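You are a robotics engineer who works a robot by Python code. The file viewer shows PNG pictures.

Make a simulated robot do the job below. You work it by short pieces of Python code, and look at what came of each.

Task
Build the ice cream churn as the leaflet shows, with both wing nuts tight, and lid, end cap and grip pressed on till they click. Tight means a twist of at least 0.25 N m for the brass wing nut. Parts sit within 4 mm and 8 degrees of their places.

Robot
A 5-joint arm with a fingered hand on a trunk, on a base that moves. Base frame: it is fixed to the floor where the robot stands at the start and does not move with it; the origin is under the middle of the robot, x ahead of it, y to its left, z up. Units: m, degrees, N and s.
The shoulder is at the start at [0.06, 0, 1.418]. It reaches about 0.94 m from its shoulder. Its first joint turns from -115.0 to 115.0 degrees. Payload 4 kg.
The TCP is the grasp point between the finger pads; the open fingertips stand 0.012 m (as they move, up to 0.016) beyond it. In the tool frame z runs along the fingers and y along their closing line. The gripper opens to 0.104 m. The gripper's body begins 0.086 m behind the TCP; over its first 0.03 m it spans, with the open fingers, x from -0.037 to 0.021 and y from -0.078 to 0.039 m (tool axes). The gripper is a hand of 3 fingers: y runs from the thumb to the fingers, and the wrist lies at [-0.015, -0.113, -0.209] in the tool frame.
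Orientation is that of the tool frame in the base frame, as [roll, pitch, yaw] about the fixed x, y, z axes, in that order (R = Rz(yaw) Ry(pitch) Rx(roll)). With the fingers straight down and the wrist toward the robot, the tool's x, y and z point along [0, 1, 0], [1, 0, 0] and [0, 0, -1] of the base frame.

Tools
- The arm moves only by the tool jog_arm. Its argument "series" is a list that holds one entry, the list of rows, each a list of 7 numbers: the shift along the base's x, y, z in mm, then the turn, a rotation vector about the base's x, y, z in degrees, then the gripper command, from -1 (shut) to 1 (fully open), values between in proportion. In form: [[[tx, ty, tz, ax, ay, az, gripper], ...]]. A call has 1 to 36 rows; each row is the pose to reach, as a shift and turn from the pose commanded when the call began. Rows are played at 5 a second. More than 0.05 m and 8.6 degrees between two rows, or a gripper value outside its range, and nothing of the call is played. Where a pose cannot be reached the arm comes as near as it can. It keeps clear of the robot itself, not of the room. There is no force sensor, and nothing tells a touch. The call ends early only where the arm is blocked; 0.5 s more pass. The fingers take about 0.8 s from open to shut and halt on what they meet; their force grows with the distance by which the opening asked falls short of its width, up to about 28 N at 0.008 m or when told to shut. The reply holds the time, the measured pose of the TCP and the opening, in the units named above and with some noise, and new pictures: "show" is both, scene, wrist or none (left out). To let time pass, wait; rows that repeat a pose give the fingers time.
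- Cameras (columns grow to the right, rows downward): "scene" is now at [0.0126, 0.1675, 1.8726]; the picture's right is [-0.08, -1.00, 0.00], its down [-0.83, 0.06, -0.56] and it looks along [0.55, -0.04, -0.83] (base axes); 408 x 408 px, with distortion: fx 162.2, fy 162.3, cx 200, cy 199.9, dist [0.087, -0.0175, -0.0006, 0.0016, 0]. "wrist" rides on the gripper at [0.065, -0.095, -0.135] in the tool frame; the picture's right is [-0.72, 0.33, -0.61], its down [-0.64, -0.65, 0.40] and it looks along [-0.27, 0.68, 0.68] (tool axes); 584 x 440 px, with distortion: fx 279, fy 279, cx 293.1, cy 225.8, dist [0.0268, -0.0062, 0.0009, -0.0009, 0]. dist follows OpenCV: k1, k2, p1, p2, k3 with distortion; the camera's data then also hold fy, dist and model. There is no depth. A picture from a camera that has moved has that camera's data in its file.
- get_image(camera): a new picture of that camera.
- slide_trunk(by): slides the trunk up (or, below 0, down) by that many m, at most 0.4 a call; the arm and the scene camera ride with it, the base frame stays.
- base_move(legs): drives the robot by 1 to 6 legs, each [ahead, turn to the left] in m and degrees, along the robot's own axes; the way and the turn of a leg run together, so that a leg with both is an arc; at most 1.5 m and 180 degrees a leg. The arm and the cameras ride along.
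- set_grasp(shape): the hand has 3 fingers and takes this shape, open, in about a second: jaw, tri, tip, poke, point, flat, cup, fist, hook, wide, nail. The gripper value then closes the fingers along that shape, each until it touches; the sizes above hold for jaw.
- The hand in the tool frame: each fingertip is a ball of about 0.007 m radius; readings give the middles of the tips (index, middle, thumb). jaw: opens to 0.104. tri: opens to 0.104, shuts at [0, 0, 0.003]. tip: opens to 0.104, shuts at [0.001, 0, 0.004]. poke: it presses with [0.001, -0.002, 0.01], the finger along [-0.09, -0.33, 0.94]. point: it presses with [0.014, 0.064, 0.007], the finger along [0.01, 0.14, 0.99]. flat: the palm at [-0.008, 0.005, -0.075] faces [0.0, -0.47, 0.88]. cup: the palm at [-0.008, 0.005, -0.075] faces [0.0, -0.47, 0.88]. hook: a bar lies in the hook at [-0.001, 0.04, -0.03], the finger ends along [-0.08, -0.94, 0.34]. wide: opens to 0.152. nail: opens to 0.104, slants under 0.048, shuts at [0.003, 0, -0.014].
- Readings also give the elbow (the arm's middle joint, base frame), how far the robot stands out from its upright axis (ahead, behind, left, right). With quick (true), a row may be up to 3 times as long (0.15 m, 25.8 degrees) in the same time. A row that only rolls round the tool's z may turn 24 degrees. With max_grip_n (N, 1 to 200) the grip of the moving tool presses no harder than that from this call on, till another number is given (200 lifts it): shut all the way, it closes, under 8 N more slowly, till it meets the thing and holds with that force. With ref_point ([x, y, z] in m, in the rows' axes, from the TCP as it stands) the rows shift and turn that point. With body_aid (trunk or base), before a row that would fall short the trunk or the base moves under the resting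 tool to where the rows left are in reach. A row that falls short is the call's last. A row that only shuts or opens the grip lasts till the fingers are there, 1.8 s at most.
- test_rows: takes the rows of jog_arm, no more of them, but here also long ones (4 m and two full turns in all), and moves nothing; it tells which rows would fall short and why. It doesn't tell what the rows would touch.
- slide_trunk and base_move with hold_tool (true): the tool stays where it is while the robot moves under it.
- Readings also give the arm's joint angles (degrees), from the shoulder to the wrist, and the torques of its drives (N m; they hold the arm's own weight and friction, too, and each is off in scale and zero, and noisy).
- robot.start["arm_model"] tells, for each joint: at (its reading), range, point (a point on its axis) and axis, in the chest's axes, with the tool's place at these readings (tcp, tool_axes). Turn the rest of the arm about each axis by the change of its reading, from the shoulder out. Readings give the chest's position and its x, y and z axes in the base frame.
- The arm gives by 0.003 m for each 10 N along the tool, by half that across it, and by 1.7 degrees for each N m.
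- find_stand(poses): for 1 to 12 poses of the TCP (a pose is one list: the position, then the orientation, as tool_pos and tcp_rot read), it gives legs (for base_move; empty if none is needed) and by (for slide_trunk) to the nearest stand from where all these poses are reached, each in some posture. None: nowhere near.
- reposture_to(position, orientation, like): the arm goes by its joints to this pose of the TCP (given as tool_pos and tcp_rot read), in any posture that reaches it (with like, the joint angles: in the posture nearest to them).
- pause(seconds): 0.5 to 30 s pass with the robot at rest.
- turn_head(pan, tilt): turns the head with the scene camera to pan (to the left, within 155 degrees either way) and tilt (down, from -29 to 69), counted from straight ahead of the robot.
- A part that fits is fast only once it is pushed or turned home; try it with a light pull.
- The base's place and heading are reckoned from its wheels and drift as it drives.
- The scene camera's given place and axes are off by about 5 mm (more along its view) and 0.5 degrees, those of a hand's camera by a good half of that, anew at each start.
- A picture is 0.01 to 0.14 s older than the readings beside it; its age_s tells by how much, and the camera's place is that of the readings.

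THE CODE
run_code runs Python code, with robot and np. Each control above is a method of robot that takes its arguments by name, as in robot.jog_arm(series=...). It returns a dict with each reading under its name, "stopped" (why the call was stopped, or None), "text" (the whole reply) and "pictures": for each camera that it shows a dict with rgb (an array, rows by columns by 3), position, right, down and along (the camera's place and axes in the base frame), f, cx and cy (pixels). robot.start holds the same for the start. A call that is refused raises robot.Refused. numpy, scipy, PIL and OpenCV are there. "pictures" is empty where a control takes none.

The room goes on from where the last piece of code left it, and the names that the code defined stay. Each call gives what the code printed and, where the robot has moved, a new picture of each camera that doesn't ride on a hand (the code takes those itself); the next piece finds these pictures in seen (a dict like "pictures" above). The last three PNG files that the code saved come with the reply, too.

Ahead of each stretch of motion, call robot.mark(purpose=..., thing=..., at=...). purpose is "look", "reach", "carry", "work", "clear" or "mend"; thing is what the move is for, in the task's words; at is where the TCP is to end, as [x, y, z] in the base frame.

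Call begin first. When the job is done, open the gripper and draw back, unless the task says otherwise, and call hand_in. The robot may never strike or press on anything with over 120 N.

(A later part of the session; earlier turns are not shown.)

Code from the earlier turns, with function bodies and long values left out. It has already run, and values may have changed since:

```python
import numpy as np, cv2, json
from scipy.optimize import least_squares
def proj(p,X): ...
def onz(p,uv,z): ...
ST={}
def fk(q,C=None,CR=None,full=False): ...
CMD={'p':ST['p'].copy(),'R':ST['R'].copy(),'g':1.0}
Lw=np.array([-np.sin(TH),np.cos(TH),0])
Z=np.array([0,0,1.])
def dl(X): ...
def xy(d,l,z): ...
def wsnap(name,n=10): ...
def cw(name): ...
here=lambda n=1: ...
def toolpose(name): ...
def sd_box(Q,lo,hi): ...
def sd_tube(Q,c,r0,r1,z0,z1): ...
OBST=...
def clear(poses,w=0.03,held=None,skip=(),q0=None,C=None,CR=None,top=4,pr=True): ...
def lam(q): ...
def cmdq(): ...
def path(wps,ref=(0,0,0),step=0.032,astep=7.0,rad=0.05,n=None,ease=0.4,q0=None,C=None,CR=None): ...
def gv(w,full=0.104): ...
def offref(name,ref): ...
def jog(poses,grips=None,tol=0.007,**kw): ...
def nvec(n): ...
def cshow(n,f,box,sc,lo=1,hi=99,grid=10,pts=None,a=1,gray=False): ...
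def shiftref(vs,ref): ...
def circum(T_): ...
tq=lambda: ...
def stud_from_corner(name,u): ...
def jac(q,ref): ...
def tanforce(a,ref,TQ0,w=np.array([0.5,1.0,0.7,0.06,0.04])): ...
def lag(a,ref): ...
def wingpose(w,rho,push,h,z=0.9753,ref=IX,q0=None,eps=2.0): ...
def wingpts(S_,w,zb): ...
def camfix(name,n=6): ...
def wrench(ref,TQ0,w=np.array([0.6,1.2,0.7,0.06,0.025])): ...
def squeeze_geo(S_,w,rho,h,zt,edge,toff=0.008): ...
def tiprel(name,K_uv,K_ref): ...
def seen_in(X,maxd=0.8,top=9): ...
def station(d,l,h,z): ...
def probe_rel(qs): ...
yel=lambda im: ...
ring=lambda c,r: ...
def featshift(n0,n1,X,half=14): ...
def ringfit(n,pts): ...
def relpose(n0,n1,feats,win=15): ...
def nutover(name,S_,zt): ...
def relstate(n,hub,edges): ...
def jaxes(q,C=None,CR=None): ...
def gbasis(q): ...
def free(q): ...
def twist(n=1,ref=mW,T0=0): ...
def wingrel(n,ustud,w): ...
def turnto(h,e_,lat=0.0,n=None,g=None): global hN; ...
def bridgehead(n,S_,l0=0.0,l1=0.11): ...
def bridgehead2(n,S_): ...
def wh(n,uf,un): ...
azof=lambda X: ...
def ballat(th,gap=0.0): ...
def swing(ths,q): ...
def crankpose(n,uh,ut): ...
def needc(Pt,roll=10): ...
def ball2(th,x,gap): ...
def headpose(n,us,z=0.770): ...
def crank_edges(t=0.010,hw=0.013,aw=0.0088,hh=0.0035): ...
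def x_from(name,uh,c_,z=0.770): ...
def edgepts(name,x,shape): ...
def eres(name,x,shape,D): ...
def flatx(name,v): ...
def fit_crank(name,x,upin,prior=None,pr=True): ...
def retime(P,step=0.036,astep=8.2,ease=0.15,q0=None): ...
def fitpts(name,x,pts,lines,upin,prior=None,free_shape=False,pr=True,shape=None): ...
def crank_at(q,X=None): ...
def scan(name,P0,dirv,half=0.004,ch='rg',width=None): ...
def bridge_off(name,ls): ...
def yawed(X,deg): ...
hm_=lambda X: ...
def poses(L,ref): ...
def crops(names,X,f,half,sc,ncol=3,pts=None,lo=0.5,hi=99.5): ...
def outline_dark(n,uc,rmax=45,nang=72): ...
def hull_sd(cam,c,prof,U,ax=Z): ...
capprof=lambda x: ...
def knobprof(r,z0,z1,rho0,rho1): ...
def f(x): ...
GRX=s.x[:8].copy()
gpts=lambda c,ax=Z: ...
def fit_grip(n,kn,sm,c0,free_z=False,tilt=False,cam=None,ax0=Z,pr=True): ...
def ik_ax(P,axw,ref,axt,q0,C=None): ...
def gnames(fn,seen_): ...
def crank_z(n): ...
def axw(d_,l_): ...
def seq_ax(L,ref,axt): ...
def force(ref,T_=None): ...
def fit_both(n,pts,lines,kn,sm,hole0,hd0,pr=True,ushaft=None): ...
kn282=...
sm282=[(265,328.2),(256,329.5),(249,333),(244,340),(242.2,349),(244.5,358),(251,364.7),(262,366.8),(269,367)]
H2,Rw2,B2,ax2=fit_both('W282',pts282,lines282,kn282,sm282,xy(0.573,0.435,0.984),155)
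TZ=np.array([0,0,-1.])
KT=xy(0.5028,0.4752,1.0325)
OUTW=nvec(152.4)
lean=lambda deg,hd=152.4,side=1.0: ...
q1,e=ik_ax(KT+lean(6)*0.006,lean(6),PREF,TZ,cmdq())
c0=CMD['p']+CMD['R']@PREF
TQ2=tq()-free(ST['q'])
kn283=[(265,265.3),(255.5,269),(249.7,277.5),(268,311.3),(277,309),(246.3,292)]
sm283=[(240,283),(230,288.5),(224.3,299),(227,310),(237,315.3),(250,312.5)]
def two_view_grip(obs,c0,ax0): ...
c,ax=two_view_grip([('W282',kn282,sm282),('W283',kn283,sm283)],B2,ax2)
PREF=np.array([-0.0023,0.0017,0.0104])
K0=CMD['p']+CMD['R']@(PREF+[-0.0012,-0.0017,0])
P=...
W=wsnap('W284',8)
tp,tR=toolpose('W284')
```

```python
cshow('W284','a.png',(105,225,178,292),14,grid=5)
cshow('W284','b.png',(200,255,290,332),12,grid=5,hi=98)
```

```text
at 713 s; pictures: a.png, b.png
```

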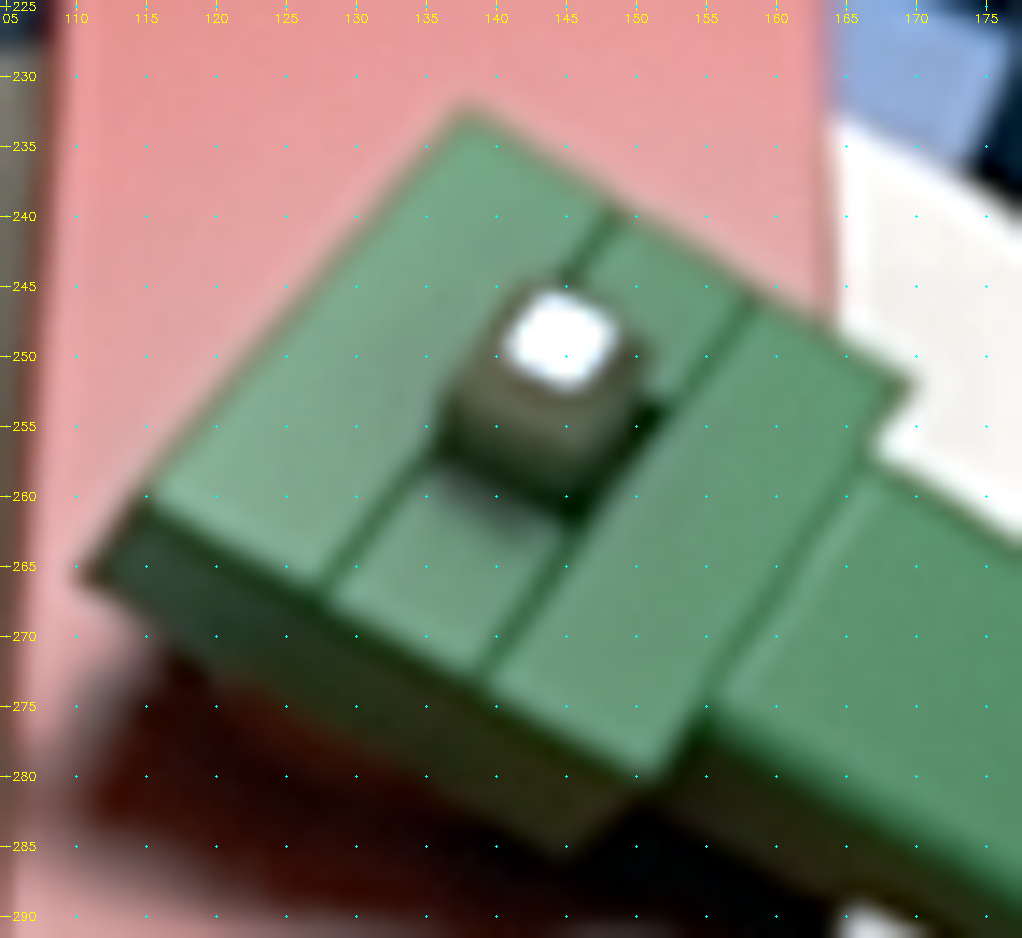

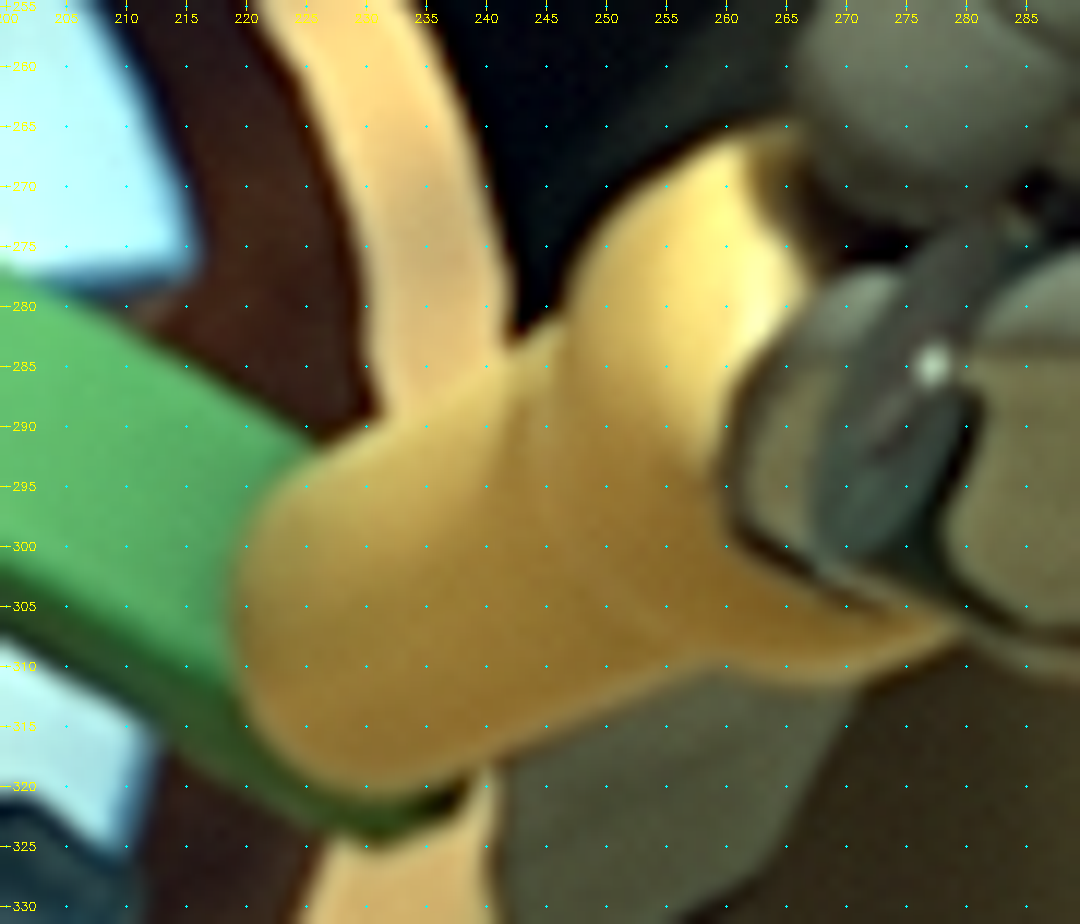

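```python
pts284=[((-1,1,0,'h','h'),(137.8,231.2)),((1,1,0,'h','h'),(170.5,251.7)),((-1,-1,0,'h','h'),(114.3,260.3)),((1,-1,0,'h','h'),(151.3,280.7)),((-1,-1,1,'h','h'),(109.7,266)),((1,-1,1,'h','h'),(144.7,286.3)),
((-1,1,0,'k','h'),(149,238.7)),((-1,-1,0,'k','h'),(127.3,267.3)),((1,1,0,'k','h'),(158.7,245)),((1,-1,0,'k','h'),(138.7,273.7)),((1,1,0,'k','k'),(152,253.7)),((1,-1,0,'k','k'),(145.7,263))]
lines284=[((1,0),[(168,257.7),(177,263.3),(210,281.7),(224,290.5)]),((-1,1),[(167,289),(201,307.7),(210,313.2)])]
kn284=[(264,264.7),(255,268.3),(248,276),(267,311.7),(276,309.3),(244,293)];sm284=[(244,282),(229,290.3),(221,296.5),(218.3,306),(222,316.5),(231,320.7),(245,316),(255,310.7)]
H4,Rw4,B4,ax4=fit_both('W284',pts284,lines284,kn284,sm284,xy(0.573,0.435,0.984),150)
tp,tR=toolpose('W284');print('top in tool',(B4+ax4*GRX[5]-tp)@tR,ax4@tR,'shaft',dl(onz(cw('W284'),(144.5,249),0.994)))
```

```text
W284 hole [0.5707 0.4364 0.9818] heading 146.4 pitch -10.9 roll -3.5 gap -0.0 +- 0.8 base [0.5097 0.4771 0.9677] top [0.4999 0.4801 1.023 ] axis [-0.175  0.053  0.983] rms 1.36
top in tool [-0.0034  0.0009  0.0141] [-0.0183  0.0699 -0.9974] shaft [0.5718 0.4371 0.994 ]
at 713 s; pictures: none, as the robot has not moved
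```

```python
P=seq_ax([(K0-Z*0.011+OUTW*0.004,lean(9,side=0.7)),(K0-Z*0.0125+OUTW*0.0044,lean(9.5,side=0))],PREF,TZ)
jog(P,tol=0.012)
W=wsnap('W285',8);print(W['tips'].round(4).tolist(),(tq()-free(ST['q'])-TQ2).round(2),'Fz %.1f'%force(PREF,TQ2))
tp,tR=toolpose('W285');print('tips',dl(tp+tR@PREF))
cshow('W285','a.png',(100,215,330,375),5)
```

```text
t 717.4 dl [0.4995 0.4808 1.036 ] err [-0.   1.1  1.4] [0.  0.  0.1] w 0.0034 q [ -76.6   48.2   94.    73.7 -164.2] tq [  1.48 -13.92  -3.9   -0.23  -0.13] zc 1.3029
W285 vs cmd: read [-0.   1.1  1.4] [0.04 0.02 0.15] cam [0.2 0.5 2.2] [0.08 0.13 0.17] fk [-0.3  0.5  1.4] [0.02 0.06 0.14]
[[0.0059, 0.0091, 0.0034], [-0.0111, 0.0078, 0.0029], [0.0005, -0.0099, 0.0032]] [ 0.77  2.71  0.81 -0.5  -0.04] Fz -4.8
tips [0.4986 0.4797 1.0261]
at 718 s; pictures: scene, a.png
```

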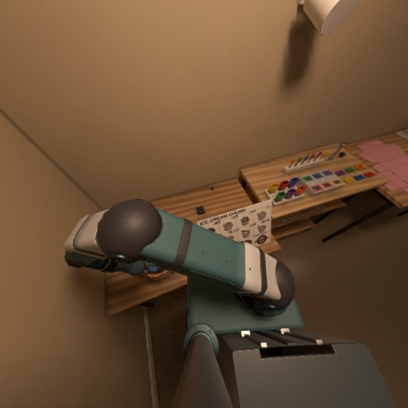

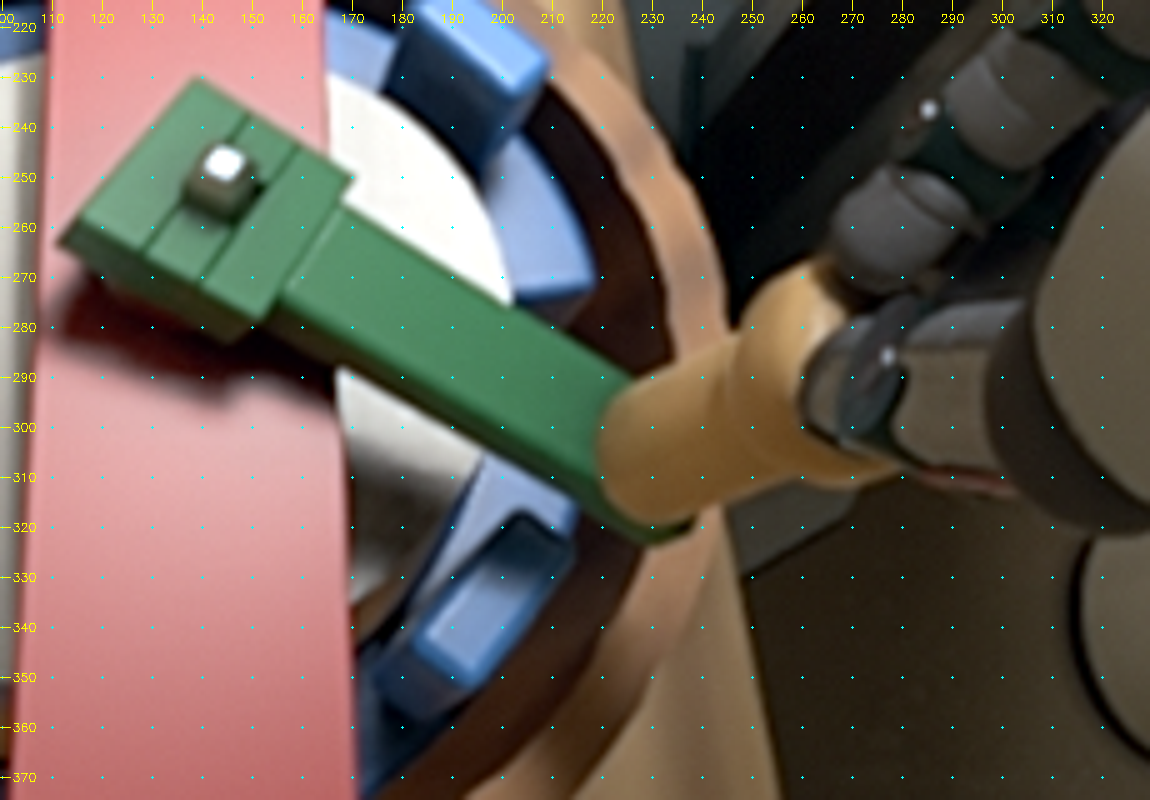

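```python
z5=fk(ST['q'])[0][2];out=[]
for k,(dz,do) in enumerate([(0.0165,0.0052),(0.0195,0.0058),(0.022,0.0062)]):
    jog(seq_ax([(K0-Z*(dz-0.0015)+OUTW*(do-0.0003),lean(9.8,side=0)),(K0-Z*dz+OUTW*do,lean(10,side=0))],PREF,TZ),tol=0.014)
    F_=force(PREF,TQ2);sunk=z5-fk(ST['q'])[0][2];W=wsnap('W%d'%(286+k),2);print('F %.1f sunk %.1f'%(F_,sunk*1e3),(tq()-free(ST['q'])-TQ2).round(2),W['tips'].round(4).tolist());out.append('W%d'%(286+k))
    if F_<-12.5 or sunk>0.006 or F_>-4: break
jog(seq_ax([(K0-Z*0.012+OUTW*0.0044,lean(9.5,side=0)),(K0-Z*0.004+OUTW*0.002,lean(8,side=0.5)),(K0+Z*0.004+OUTW*0.001,lean(7,side=1)),(K0+Z*0.007+OUTW*0.001,lean(7,side=1))],PREF,TZ))
W=wsnap('W289',8)
cshow(out[-1],'a.png',(100,215,330,375),5);cshow('W289','b.png',(100,215,330,375),5)
```

```text
t 721.9 dl [0.4975 0.4812 1.033 ] err [-1.3  1.4  2.4] [-0.1 -0.   0.1] w 0.0021 q [ -76.9   48.4   93.9   73.4 -163.1] tq [  1.74 -13.02  -3.62  -0.46  -0.16] zc 1.3031
W286 vs cmd: read [-1.3  1.4  2.4] [-0.08 -0.04  0.11] cam [-0.9  0.3  4.2] [-0.18  0.02  0.19] fk [-0.2  1.   4.2] [-0.   -0.13  0.07]
F -6.8 sunk 1.3 [ 1.03  3.64  1.09 -0.72 -0.07] [[0.0063, 0.0074, 0.004], [-0.0114, 0.0069, 0.0032], [-0.0009, -0.0098, 0.0023]]
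t 722.9 dl [0.4983 0.4805 1.0304] err [-0.2  0.1  2.8] [ 0.  -0.2 -0.1] w 0.0024 q [ -76.9   48.8   93.8   73.1 -163.1] tq [  1.28 -12.37  -3.47  -0.48  -0.13] zc 1.3031
W287 vs cmd: read [-0.2  0.1  2.8] [ 0.05 -0.22 -0.12] cam [-0.1  0.4  4.2] [-0.01  0.03  0.01] fk [0.3 0.5 3.9] [ 0.02 -0.15 -0.09]
F -7.3 sunk 4.5 [ 0.57  4.33  1.21 -0.74 -0.04] [[0.0056, 0.0088, 0.0046], [-0.0105, 0.0054, 0.0022], [-0.0014, -0.012, 0.0035]]
t 723.9 dl [0.4976 0.4807 1.0287] err [-0.5  0.3  3.6] [ 0.1 -0.2 -0.2] w 0.0025 q [ -77.    48.9   94.    72.8 -163. ] tq [  1.78 -11.48  -3.18  -0.54  -0.17] zc 1.3031
W288 vs cmd: read [-0.5  0.3  3.6] [ 0.06 -0.23 -0.18] cam [-1.5  0.3  3.5] [-0.08  0.07  0.01] fk [-0.6 -0.2  4.7] [-0.   -0.2  -0.14]
F -8.2 sunk 6.2 [ 1.07  5.2   1.47 -0.81 -0.08] [[0.0066, 0.0102, 0.0054], [-0.0104, 0.0048, 0.0009], [-0.0012, -0.011, 0.0045]]
t 725.5 dl [0.5033 0.4789 1.0537] err [ 0.1  0.6 -0.3] [ 0.1 -0.2  0. ] w 0.0038 q [ -75.8   46.7   93.3   77.2 -168.2] tq [  0.41 -16.2   -5.18   0.34  -0.05] zc 1.3031
W289 vs cmd: read [ 0.1  0.6 -0.3] [ 0.09 -0.18  0.  ] cam [-0.1  1.4 -1.3] [-0.07 -0.06  0.01] fk [0.5 1.1 0.5] [ 0.02 -0.08 -0.05]
at 726 s; pictures: scene, a.png, b.png
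```

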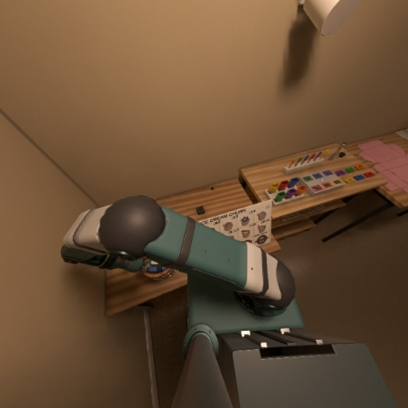

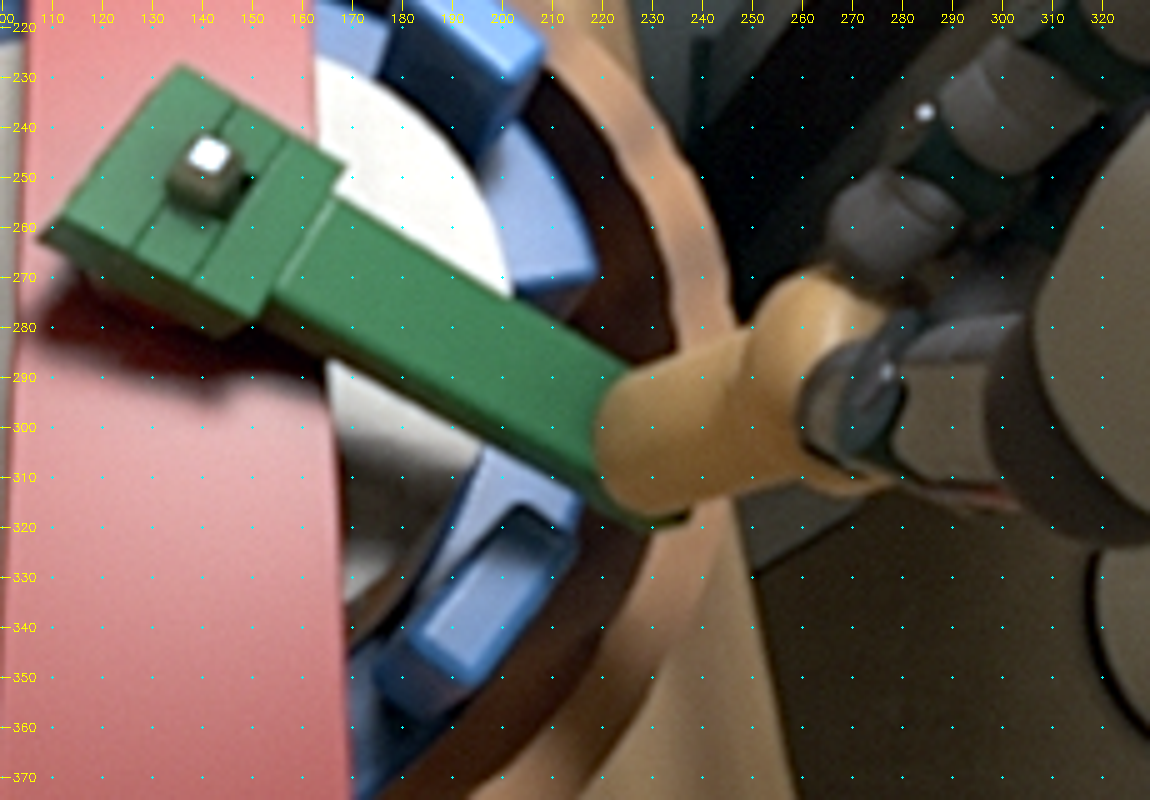

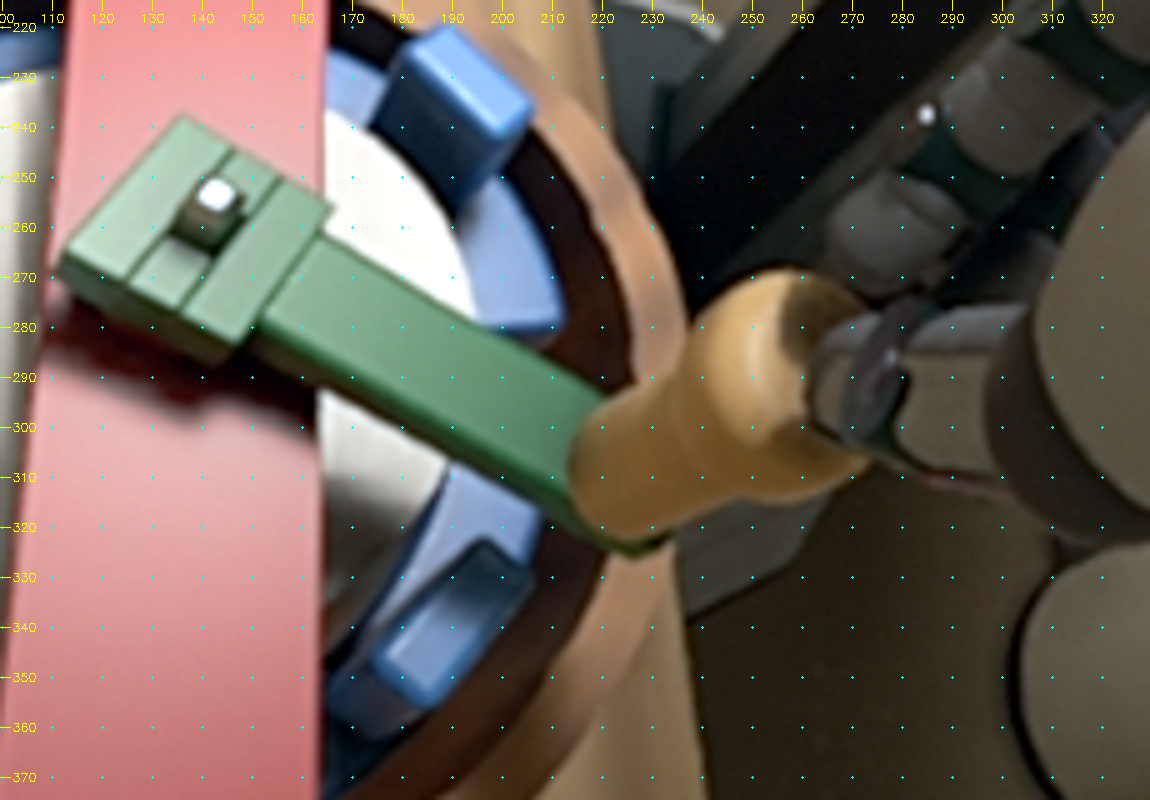

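```python
cshow('W289','a.png',(103,230,176,297),14,grid=5)
cshow('W289','b.png',(195,260,285,335),12,grid=5,hi=98)
```

```text
at 726 s; pictures: a.png, b.png
```

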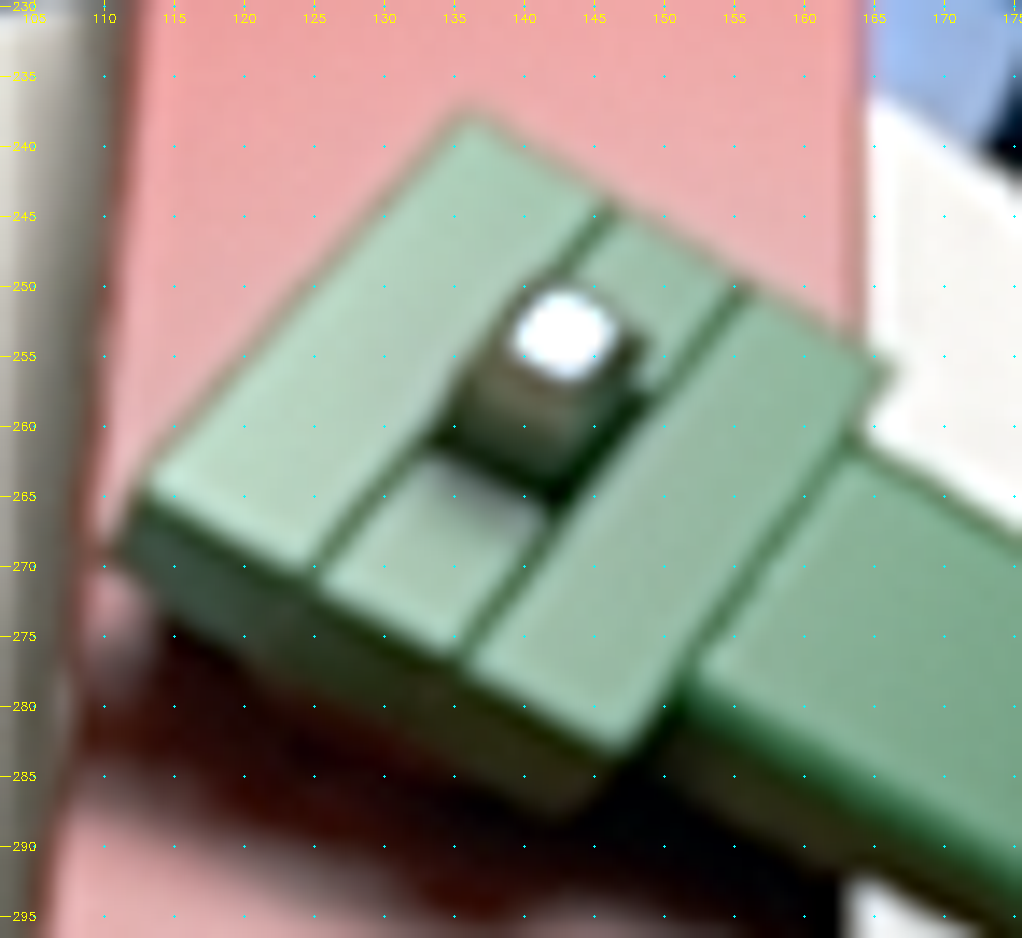

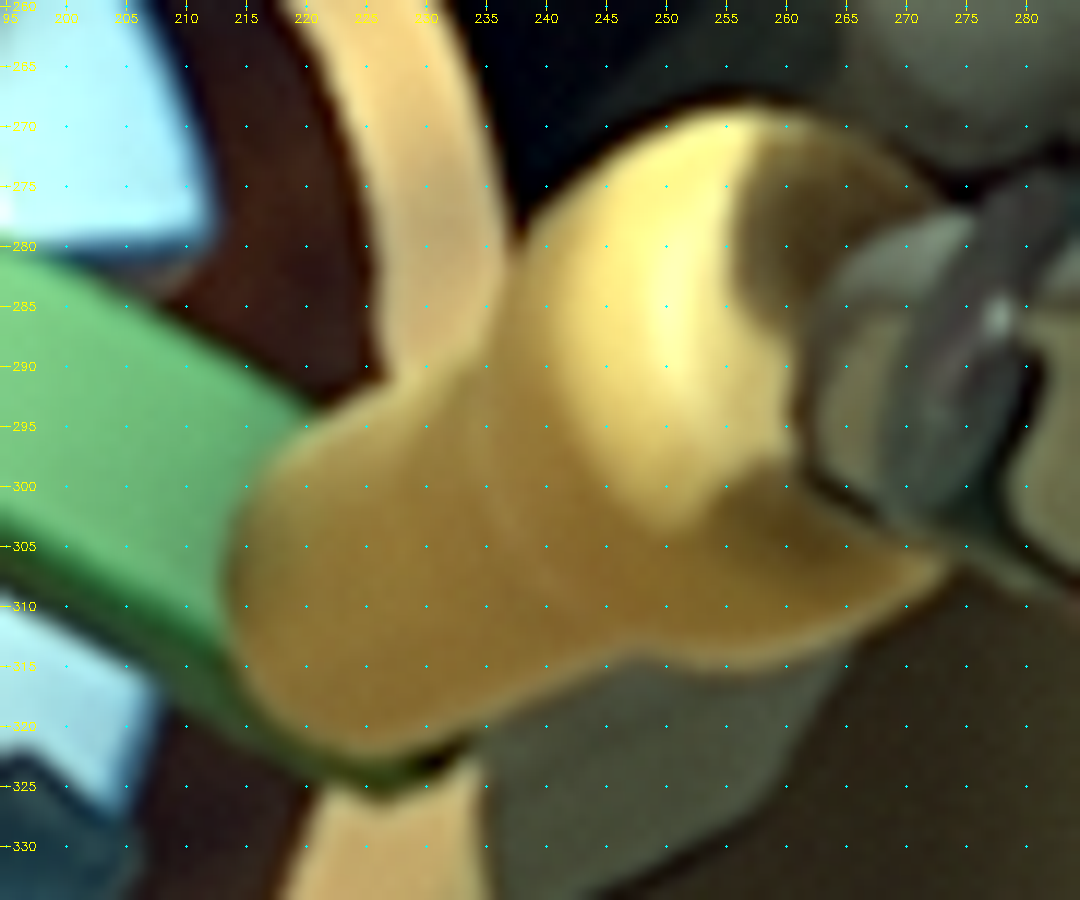

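```python
pts289=[((-1,1,0,'h','h'),(135.8,236.4)),((1,1,0,'h','h'),(166.7,256)),((-1,-1,0,'h','h'),(112.2,264.3)),((1,-1,0,'h','h'),(147,284)),((-1,-1,1,'h','h'),(109.8,269.5)),((1,-1,1,'h','h'),(142,289)),
((-1,1,0,'k','h'),(146.6,243.3)),((-1,-1,0,'k','h'),(124.3,271.2)),((1,1,0,'k','h'),(156,249.5)),((1,-1,0,'k','h'),(135.2,277.3)),((1,1,0,'k','k'),(149.3,258)),((1,-1,0,'k','k'),(142.3,266.7)),((-1,-1,0,'k','k'),(132.5,261.5))]
lines289=[((1,0),[(165,261.3),(175,267.3),(205,284),(219,292.3)]),((-1,1),[(166,293),(196,309.3),(206,315)])]
kn289=[(257,268),(247,270.7),(239,277.7),(267,271.3),(256,315.6),(266,312.7),(272,308.7),(234.2,295)];sm289=[(224,292.7),(216,299),(212.6,308),(216,318),(225,322.6),(236,319),(245,314.5)]
H9,Rw9,B9,ax9=fit_both('W289',pts289,lines289,kn289,sm289,xy(0.573,0.435,0.984),148)
tp,tR=toolpose('W289');print('top in tool',(B9+ax9*GRX[5]-tp)@tR,ax9@tR,'shaft',dl(onz(cw('W289'),(142.7,253.5),0.994)),dl(offref('W289',PREF)))
```

```text
W289 hole [0.5724 0.4363 0.9812] heading 146.1 pitch -5.6 roll -1.1 gap 1.1 +- 1.0 base [0.511  0.4779 0.9752] top [0.5061 0.48   1.0312] axis [-0.088  0.038  0.995] rms 1.40
top in tool [-0.0004 -0.0022  0.0216] [ 0.0318  0.019  -0.9993] shaft [0.573  0.4368 0.994 ] [-0.0005  0.0014 -0.0013]
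at 726 s; pictures: none, as the robot has not moved
```

```python
KREF2=np.array([-0.003,-0.001,0.003]);KC=B9+ax9*0.047-offref('W289',PREF)*0.7;print(dl(KC))
P=seq_ax([(CMD['p']+CMD['R']@KREF2,-CMD['R'][:,2])],KREF2,TZ)+seq_ax([(KC+ax9*z,ax9) for z in(0.025,0.021,0.013,0.005,0.001,0)],KREF2,TZ)
print([dl(p_+R_@KREF2).round(4).tolist() for p_,R_ in P[:3]])
robot.mark(purpose='reach',thing='grip',at=P[-1][0].tolist())
jog(P[1:],[gv(0.03),gv(0.044),gv(0.044),gv(0.042),gv(0.04),gv(0.036)])
jog(here(1),-1.0,max_grip_n=7)
W=wsnap('W290',3);print(W['tips'].round(4).tolist(),circum(W['tips']));TQ3=tq()-free(ST['q'])
robot.mark(purpose='work',thing='grip',at=(CMD['p']+ax9*0.007).tolist())
jog(shiftref([ax9*z for z in(0.002,0.005,0.007)],KREF2),-1.0)
W=wsnap('W291',3);print(W['tips'].round(4).tolist(),circum(W['tips']),(tq()-free(ST['q'])-TQ3).round(2),force(KREF2,TQ3))
P=shiftref([-ax9*z for z in(0.003,0.006,0.007)],KREF2)
jog(P+P[-1:],[-1,-1,-1,gv(0.031)])
W=wsnap('W292',6);print(W['tips'].round(4).tolist(),circum(W['tips']))
for n,f_ in(('W290','a.png'),('W291','b.png'),('W292','c.png')): cshow(n,f_,(110,205,320,345),5)
```

```text
[0.5072 0.4787 1.0229]
[[0.502, 0.4806, 1.0506], [0.505, 0.4797, 1.0478], [0.5054, 0.4795, 1.0438]]
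t 727.2 dl [0.5078 0.4769 1.0252] err [-0.8  0.9 -0.9] [-0.2  0.1  0.1] w 0.0381 q [ -74.9   49.4   93.5   73.3 -170.8] tq [  0.45 -17.01  -4.65   0.3   -0.07] zc 1.3031
t 728.2 dl [0.508  0.4769 1.0251] err [-0.6  0.8 -1. ] [-0.2  0.1  0.1] w 0.0242 q [ -74.9   49.4   93.5   73.3 -170.8] tq [ -0.05 -16.37  -5.05   0.34  -0.07] zc 1.303
W290 vs cmd: read [-0.6  0.8 -1. ] [-0.17  0.14  0.13] cam [ 0.1  1.5 -0.9] [-0.13  0.23  0.28] fk [-0.   1.4 -0.1] [-0.16  0.1   0.09]
[[0.0058, 0.0169, 0.0041], [-0.0108, 0.0186, 0.0046], [0.0002, -0.0213, 0.0032]] (array([-0.0044, -0.0011]), np.float64(0.020713862872394396))
t 729.3 dl [0.5074 0.4766 1.0307] err [-0.6  0.3 -2.4] [-0.2  0.1  0.1] w 0.0223 q [ -75.    48.6   93.8   73.8 -170.8] tq [ -0.2  -16.69  -5.32   0.4   -0.07] zc 1.3031
W291 vs cmd: read [-0.6  0.3 -2.4] [-0.17  0.14  0.14] cam [-0.2  1.7 -1.4] [-0.15  0.29  0.22] fk [-0.3  1.2 -0.9] [-0.16  0.1   0.1 ]
[[0.0058, 0.0169, 0.0041], [-0.0108, 0.0186, 0.0046], [0.0002, -0.0213, 0.0032]] (array([-0.0044, -0.0011]), np.float64(0.020713862872394396)) [-0.15 -0.4  -0.23  0.06  0.  ] 0.6637812347214138
t 730.9 dl [0.5081 0.4771 1.025 ] err [-0.4  1.  -1.1] [-0.   0.3  0.1] w 0.0293 q [ -74.8   49.4   93.6   73.2 -171. ] tq [  0.27 -16.48  -4.97   0.33  -0.05] zc 1.3031
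W292 vs cmd: read [-0.4  1.  -1.1] [-0.01  0.26  0.13] cam [ 0.5  0.9 -0.7] [-0.11  0.27  0.22] fk [-0.   0.6 -0.4] [-0.07  0.18  0.15]
[[0.0057, 0.0224, 0.0036], [-0.0113, 0.0229, 0.0041], [-0.0002, -0.0241, 0.0028]] (array([-0.0035, -0.0001]), np.float64(0.024260062139136455))
at 731 s; pictures: scene, a.png, b.png, c.png
```

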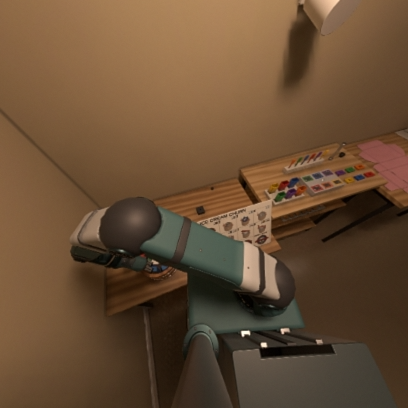

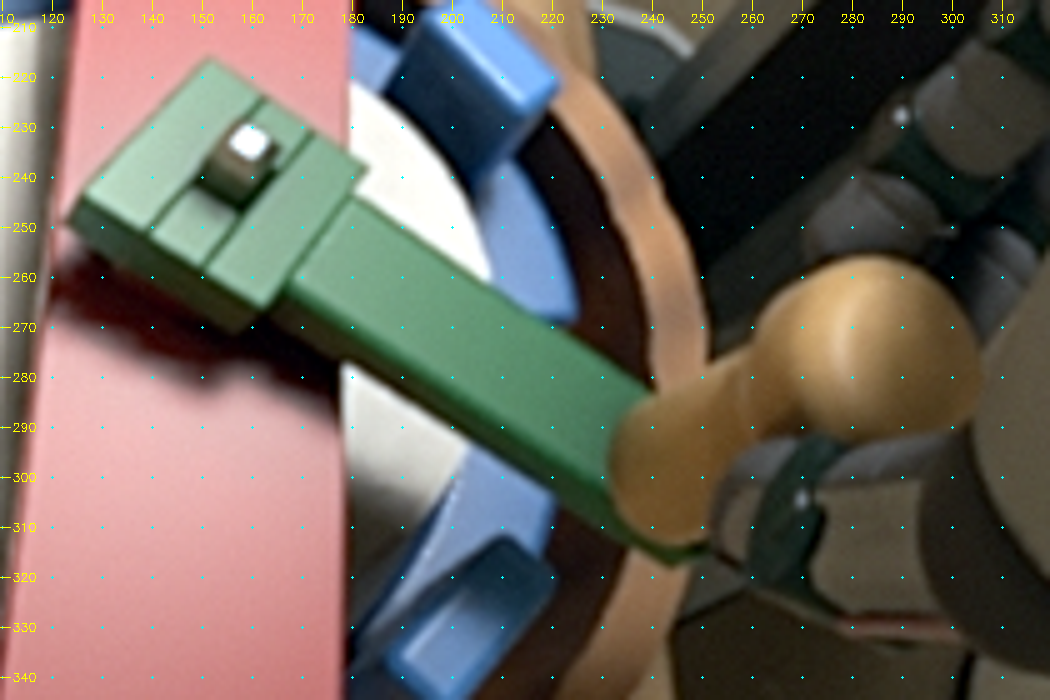

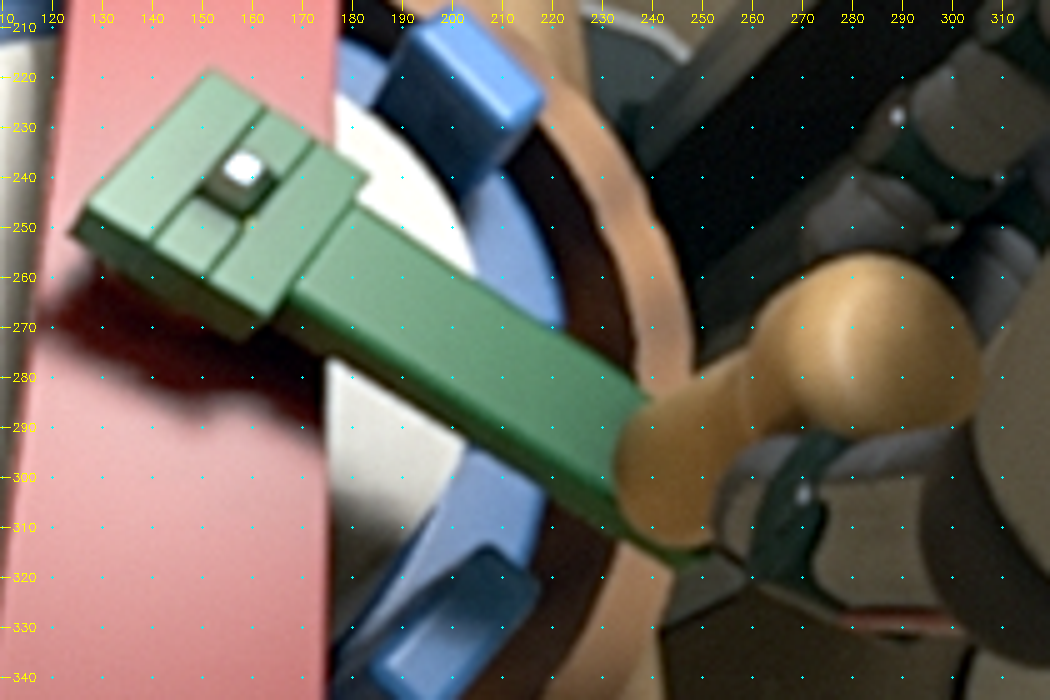

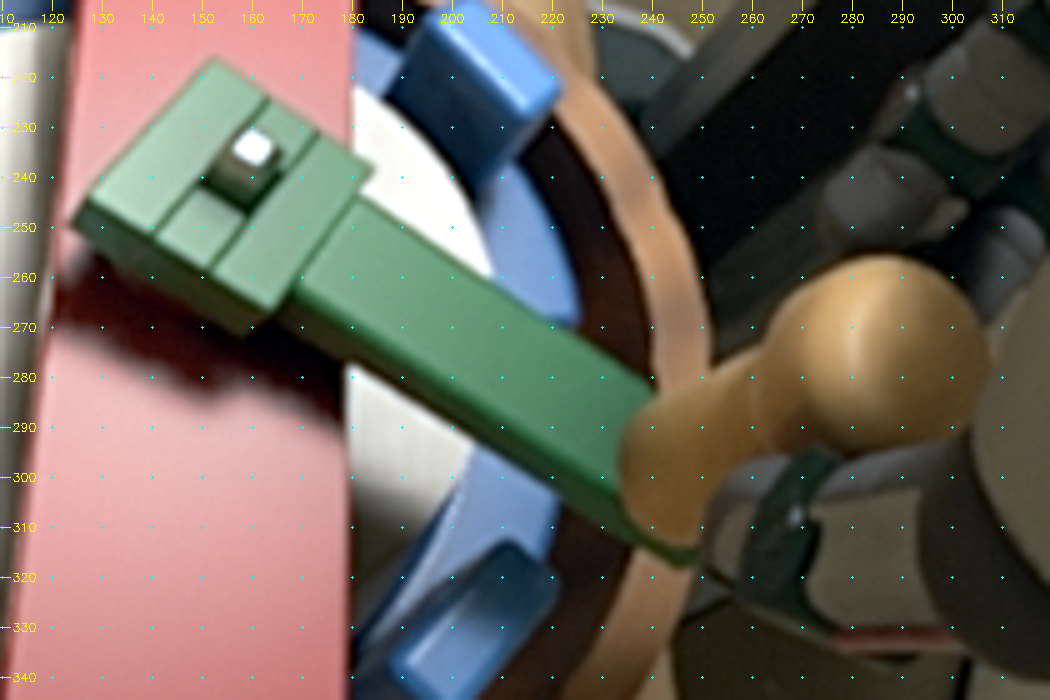

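```python
SX=xy(0.5735,0.4354,0);kc=CMD['p']+CMD['R']@KREF2;rv=kc-SX;rv[2]=0;h0=np.degrees(np.arctan2(*dl(rv)[1::-1]));print(h0,np.linalg.norm(rv),lam(cmdq()))
def arc(hs):
    L=[]
    for h_ in hs:
        t_=(h_-h0)/(179-h0);L.append((SX+Z*kc[2]+nvec(h_)*np.linalg.norm(rv),lam(cmdq0)*(1-t_)+t_*(-33.8),-171.0))
    return poses(L,KREF2)
cmdq0=cmdq()
robot.mark(purpose='mend',thing='crank',at=arc([179])[0][0].tolist())
jog(here(1),-1.0,max_grip_n=7);TQ3=tq()-free(ST['q']);print(ST['fingertips'])
jog(arc([h0+2,h0+5,h0+8.5,h0+12]),-1.0)
W=wsnap('W293',2);print(W['tips'].round(4).tolist(),circum(W['tips']),(tq()-free(ST['q'])-TQ3).round(2))
print('unit tangential force at shaft',(jac(ST['q'],(SX+Z*0.98-CMD['p'])@CMD['R'])@nvec(h0+12+90)).round(3))
P=arc([h0+13,h0+17,h0+22,h0+27,h0+30.5,179.3])
jog(P,gv(0.031))
W=wsnap('W294',8);print(W['tips'].round(4).tolist(),circum(W['tips']),(tq()-free(ST['q'])-TQ3).round(2))
cshow('W293','a.png',(110,205,320,345),5);cshow('W294','b.png',(100,225,320,365),5)
```

```text
146.83887607600815 0.07915937164190245 -36.02116410320076
t 732.0 dl [0.5081 0.4771 1.025 ] err [-0.4  1.  -1.1] [-0.   0.3  0.1] w 0.0221 q [ -74.8   49.4   93.6   73.2 -171. ] tq [  0.12 -16.3   -5.02   0.38  -0.07] zc 1.3031
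[[0.0054, 0.0173, 0.0034], [-0.0105, 0.0194, 0.004], [-0.0002, -0.0198, 0.003]]
t 733.3 dl [0.5024 0.4615 1.0247] err [ 1.2 -0.3 -1.4] [-0.  0.  0.] w 0.0217 q [ -74.8   47.    98.5   69.7 -170.9] tq [  0.2  -15.35  -4.36   0.55  -0.01] zc 1.3031
W293 vs cmd: read [ 1.2 -0.3 -1.4] [-0.04  0.01  0.05] cam [-0.4  0.8 -1. ] [-0.13  0.06  0.18] fk [-0.2  1.4 -1.1] [-0.04 -0.03  0.1 ]
[[0.0064, 0.0174, 0.0034], [-0.0107, 0.0201, 0.0042], [-0.0012, -0.02, 0.0027]] (array([-0.0051,  0.0003]), np.float64(0.020624825236086858)) [0.08 0.33 0.45 0.18 0.06]
unit tangential force at shaft [0.157 0.321 0.522 0.254 0.088]
t 735.0 dl [0.4958 0.4338 1.0251] err [ 0.1  0.1 -1. ] [0.1 0.1 0.2] w 0.0293 q [ -73.3   43.3  105.8   64.9 -171.2] tq [  0.28 -14.57  -4.55   0.36  -0.05] zc 1.3031
W294 vs cmd: read [ 0.1  0.1 -1. ] [0.13 0.14 0.18] cam [ 0.3  0.5 -0.2] [-0.06  0.31  0.3 ] fk [-0.5  0.6 -0. ] [-0.07  0.23  0.26]
[[0.0068, 0.0213, 0.0035], [-0.0115, 0.0245, 0.0044], [-0.0009, -0.0248, 0.0035]] (array([-0.0064, -0.0002]), np.float64(0.025214070336282535)) [ 0.16  0.1  -0.06  0.    0.02]
at 735 s; pictures: scene, a.png, b.png
```

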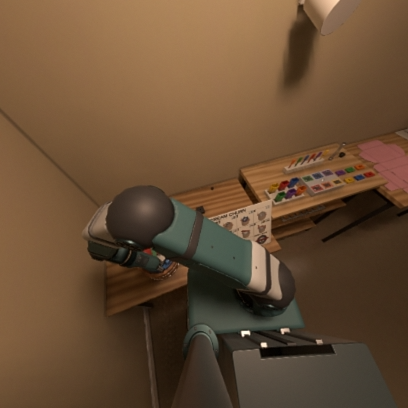

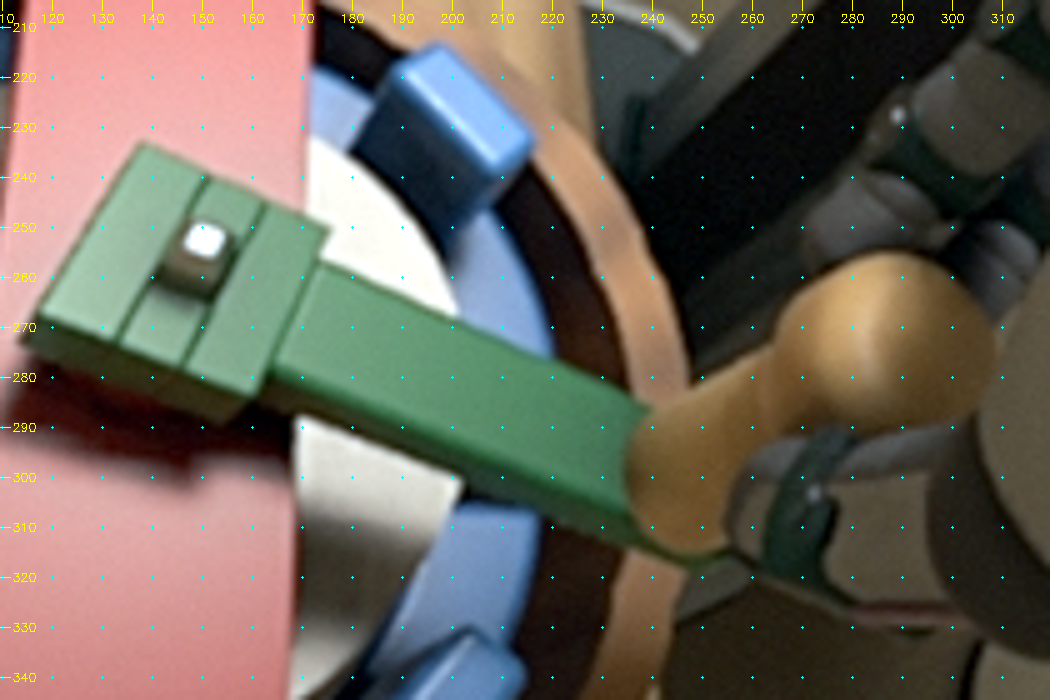

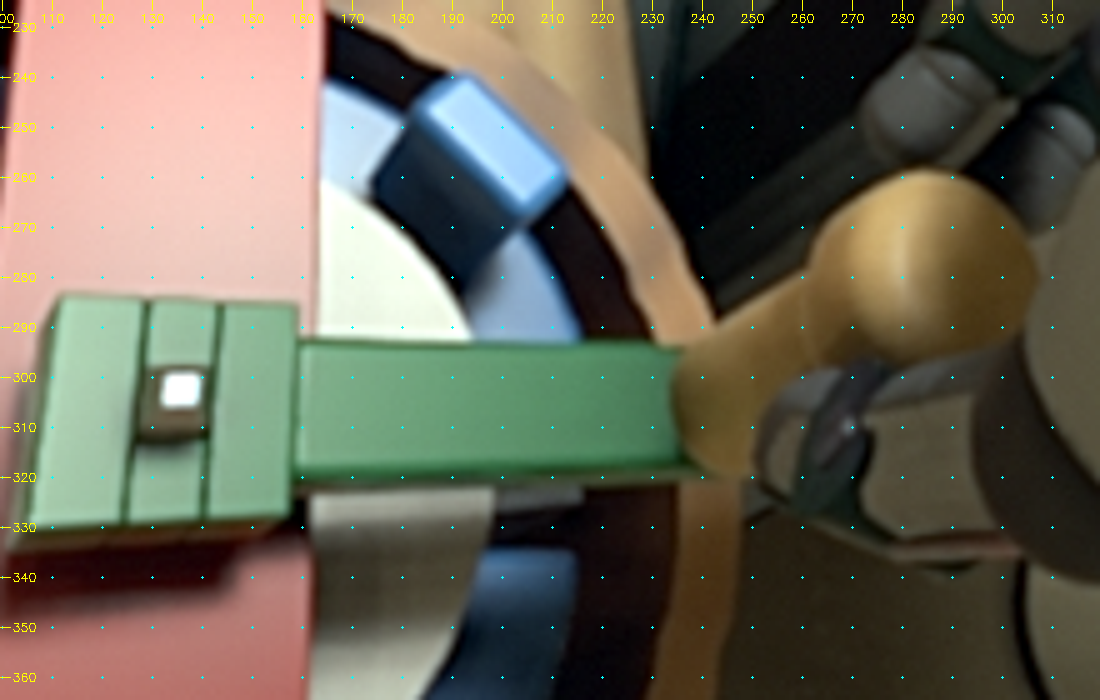

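```python
cshow('W294','a.png',(97,275,172,342),14,grid=5)
cshow('W294','b.png',(215,250,315,332),11,grid=5,hi=98)
```

```text
at 735 s; pictures: a.png, b.png
```

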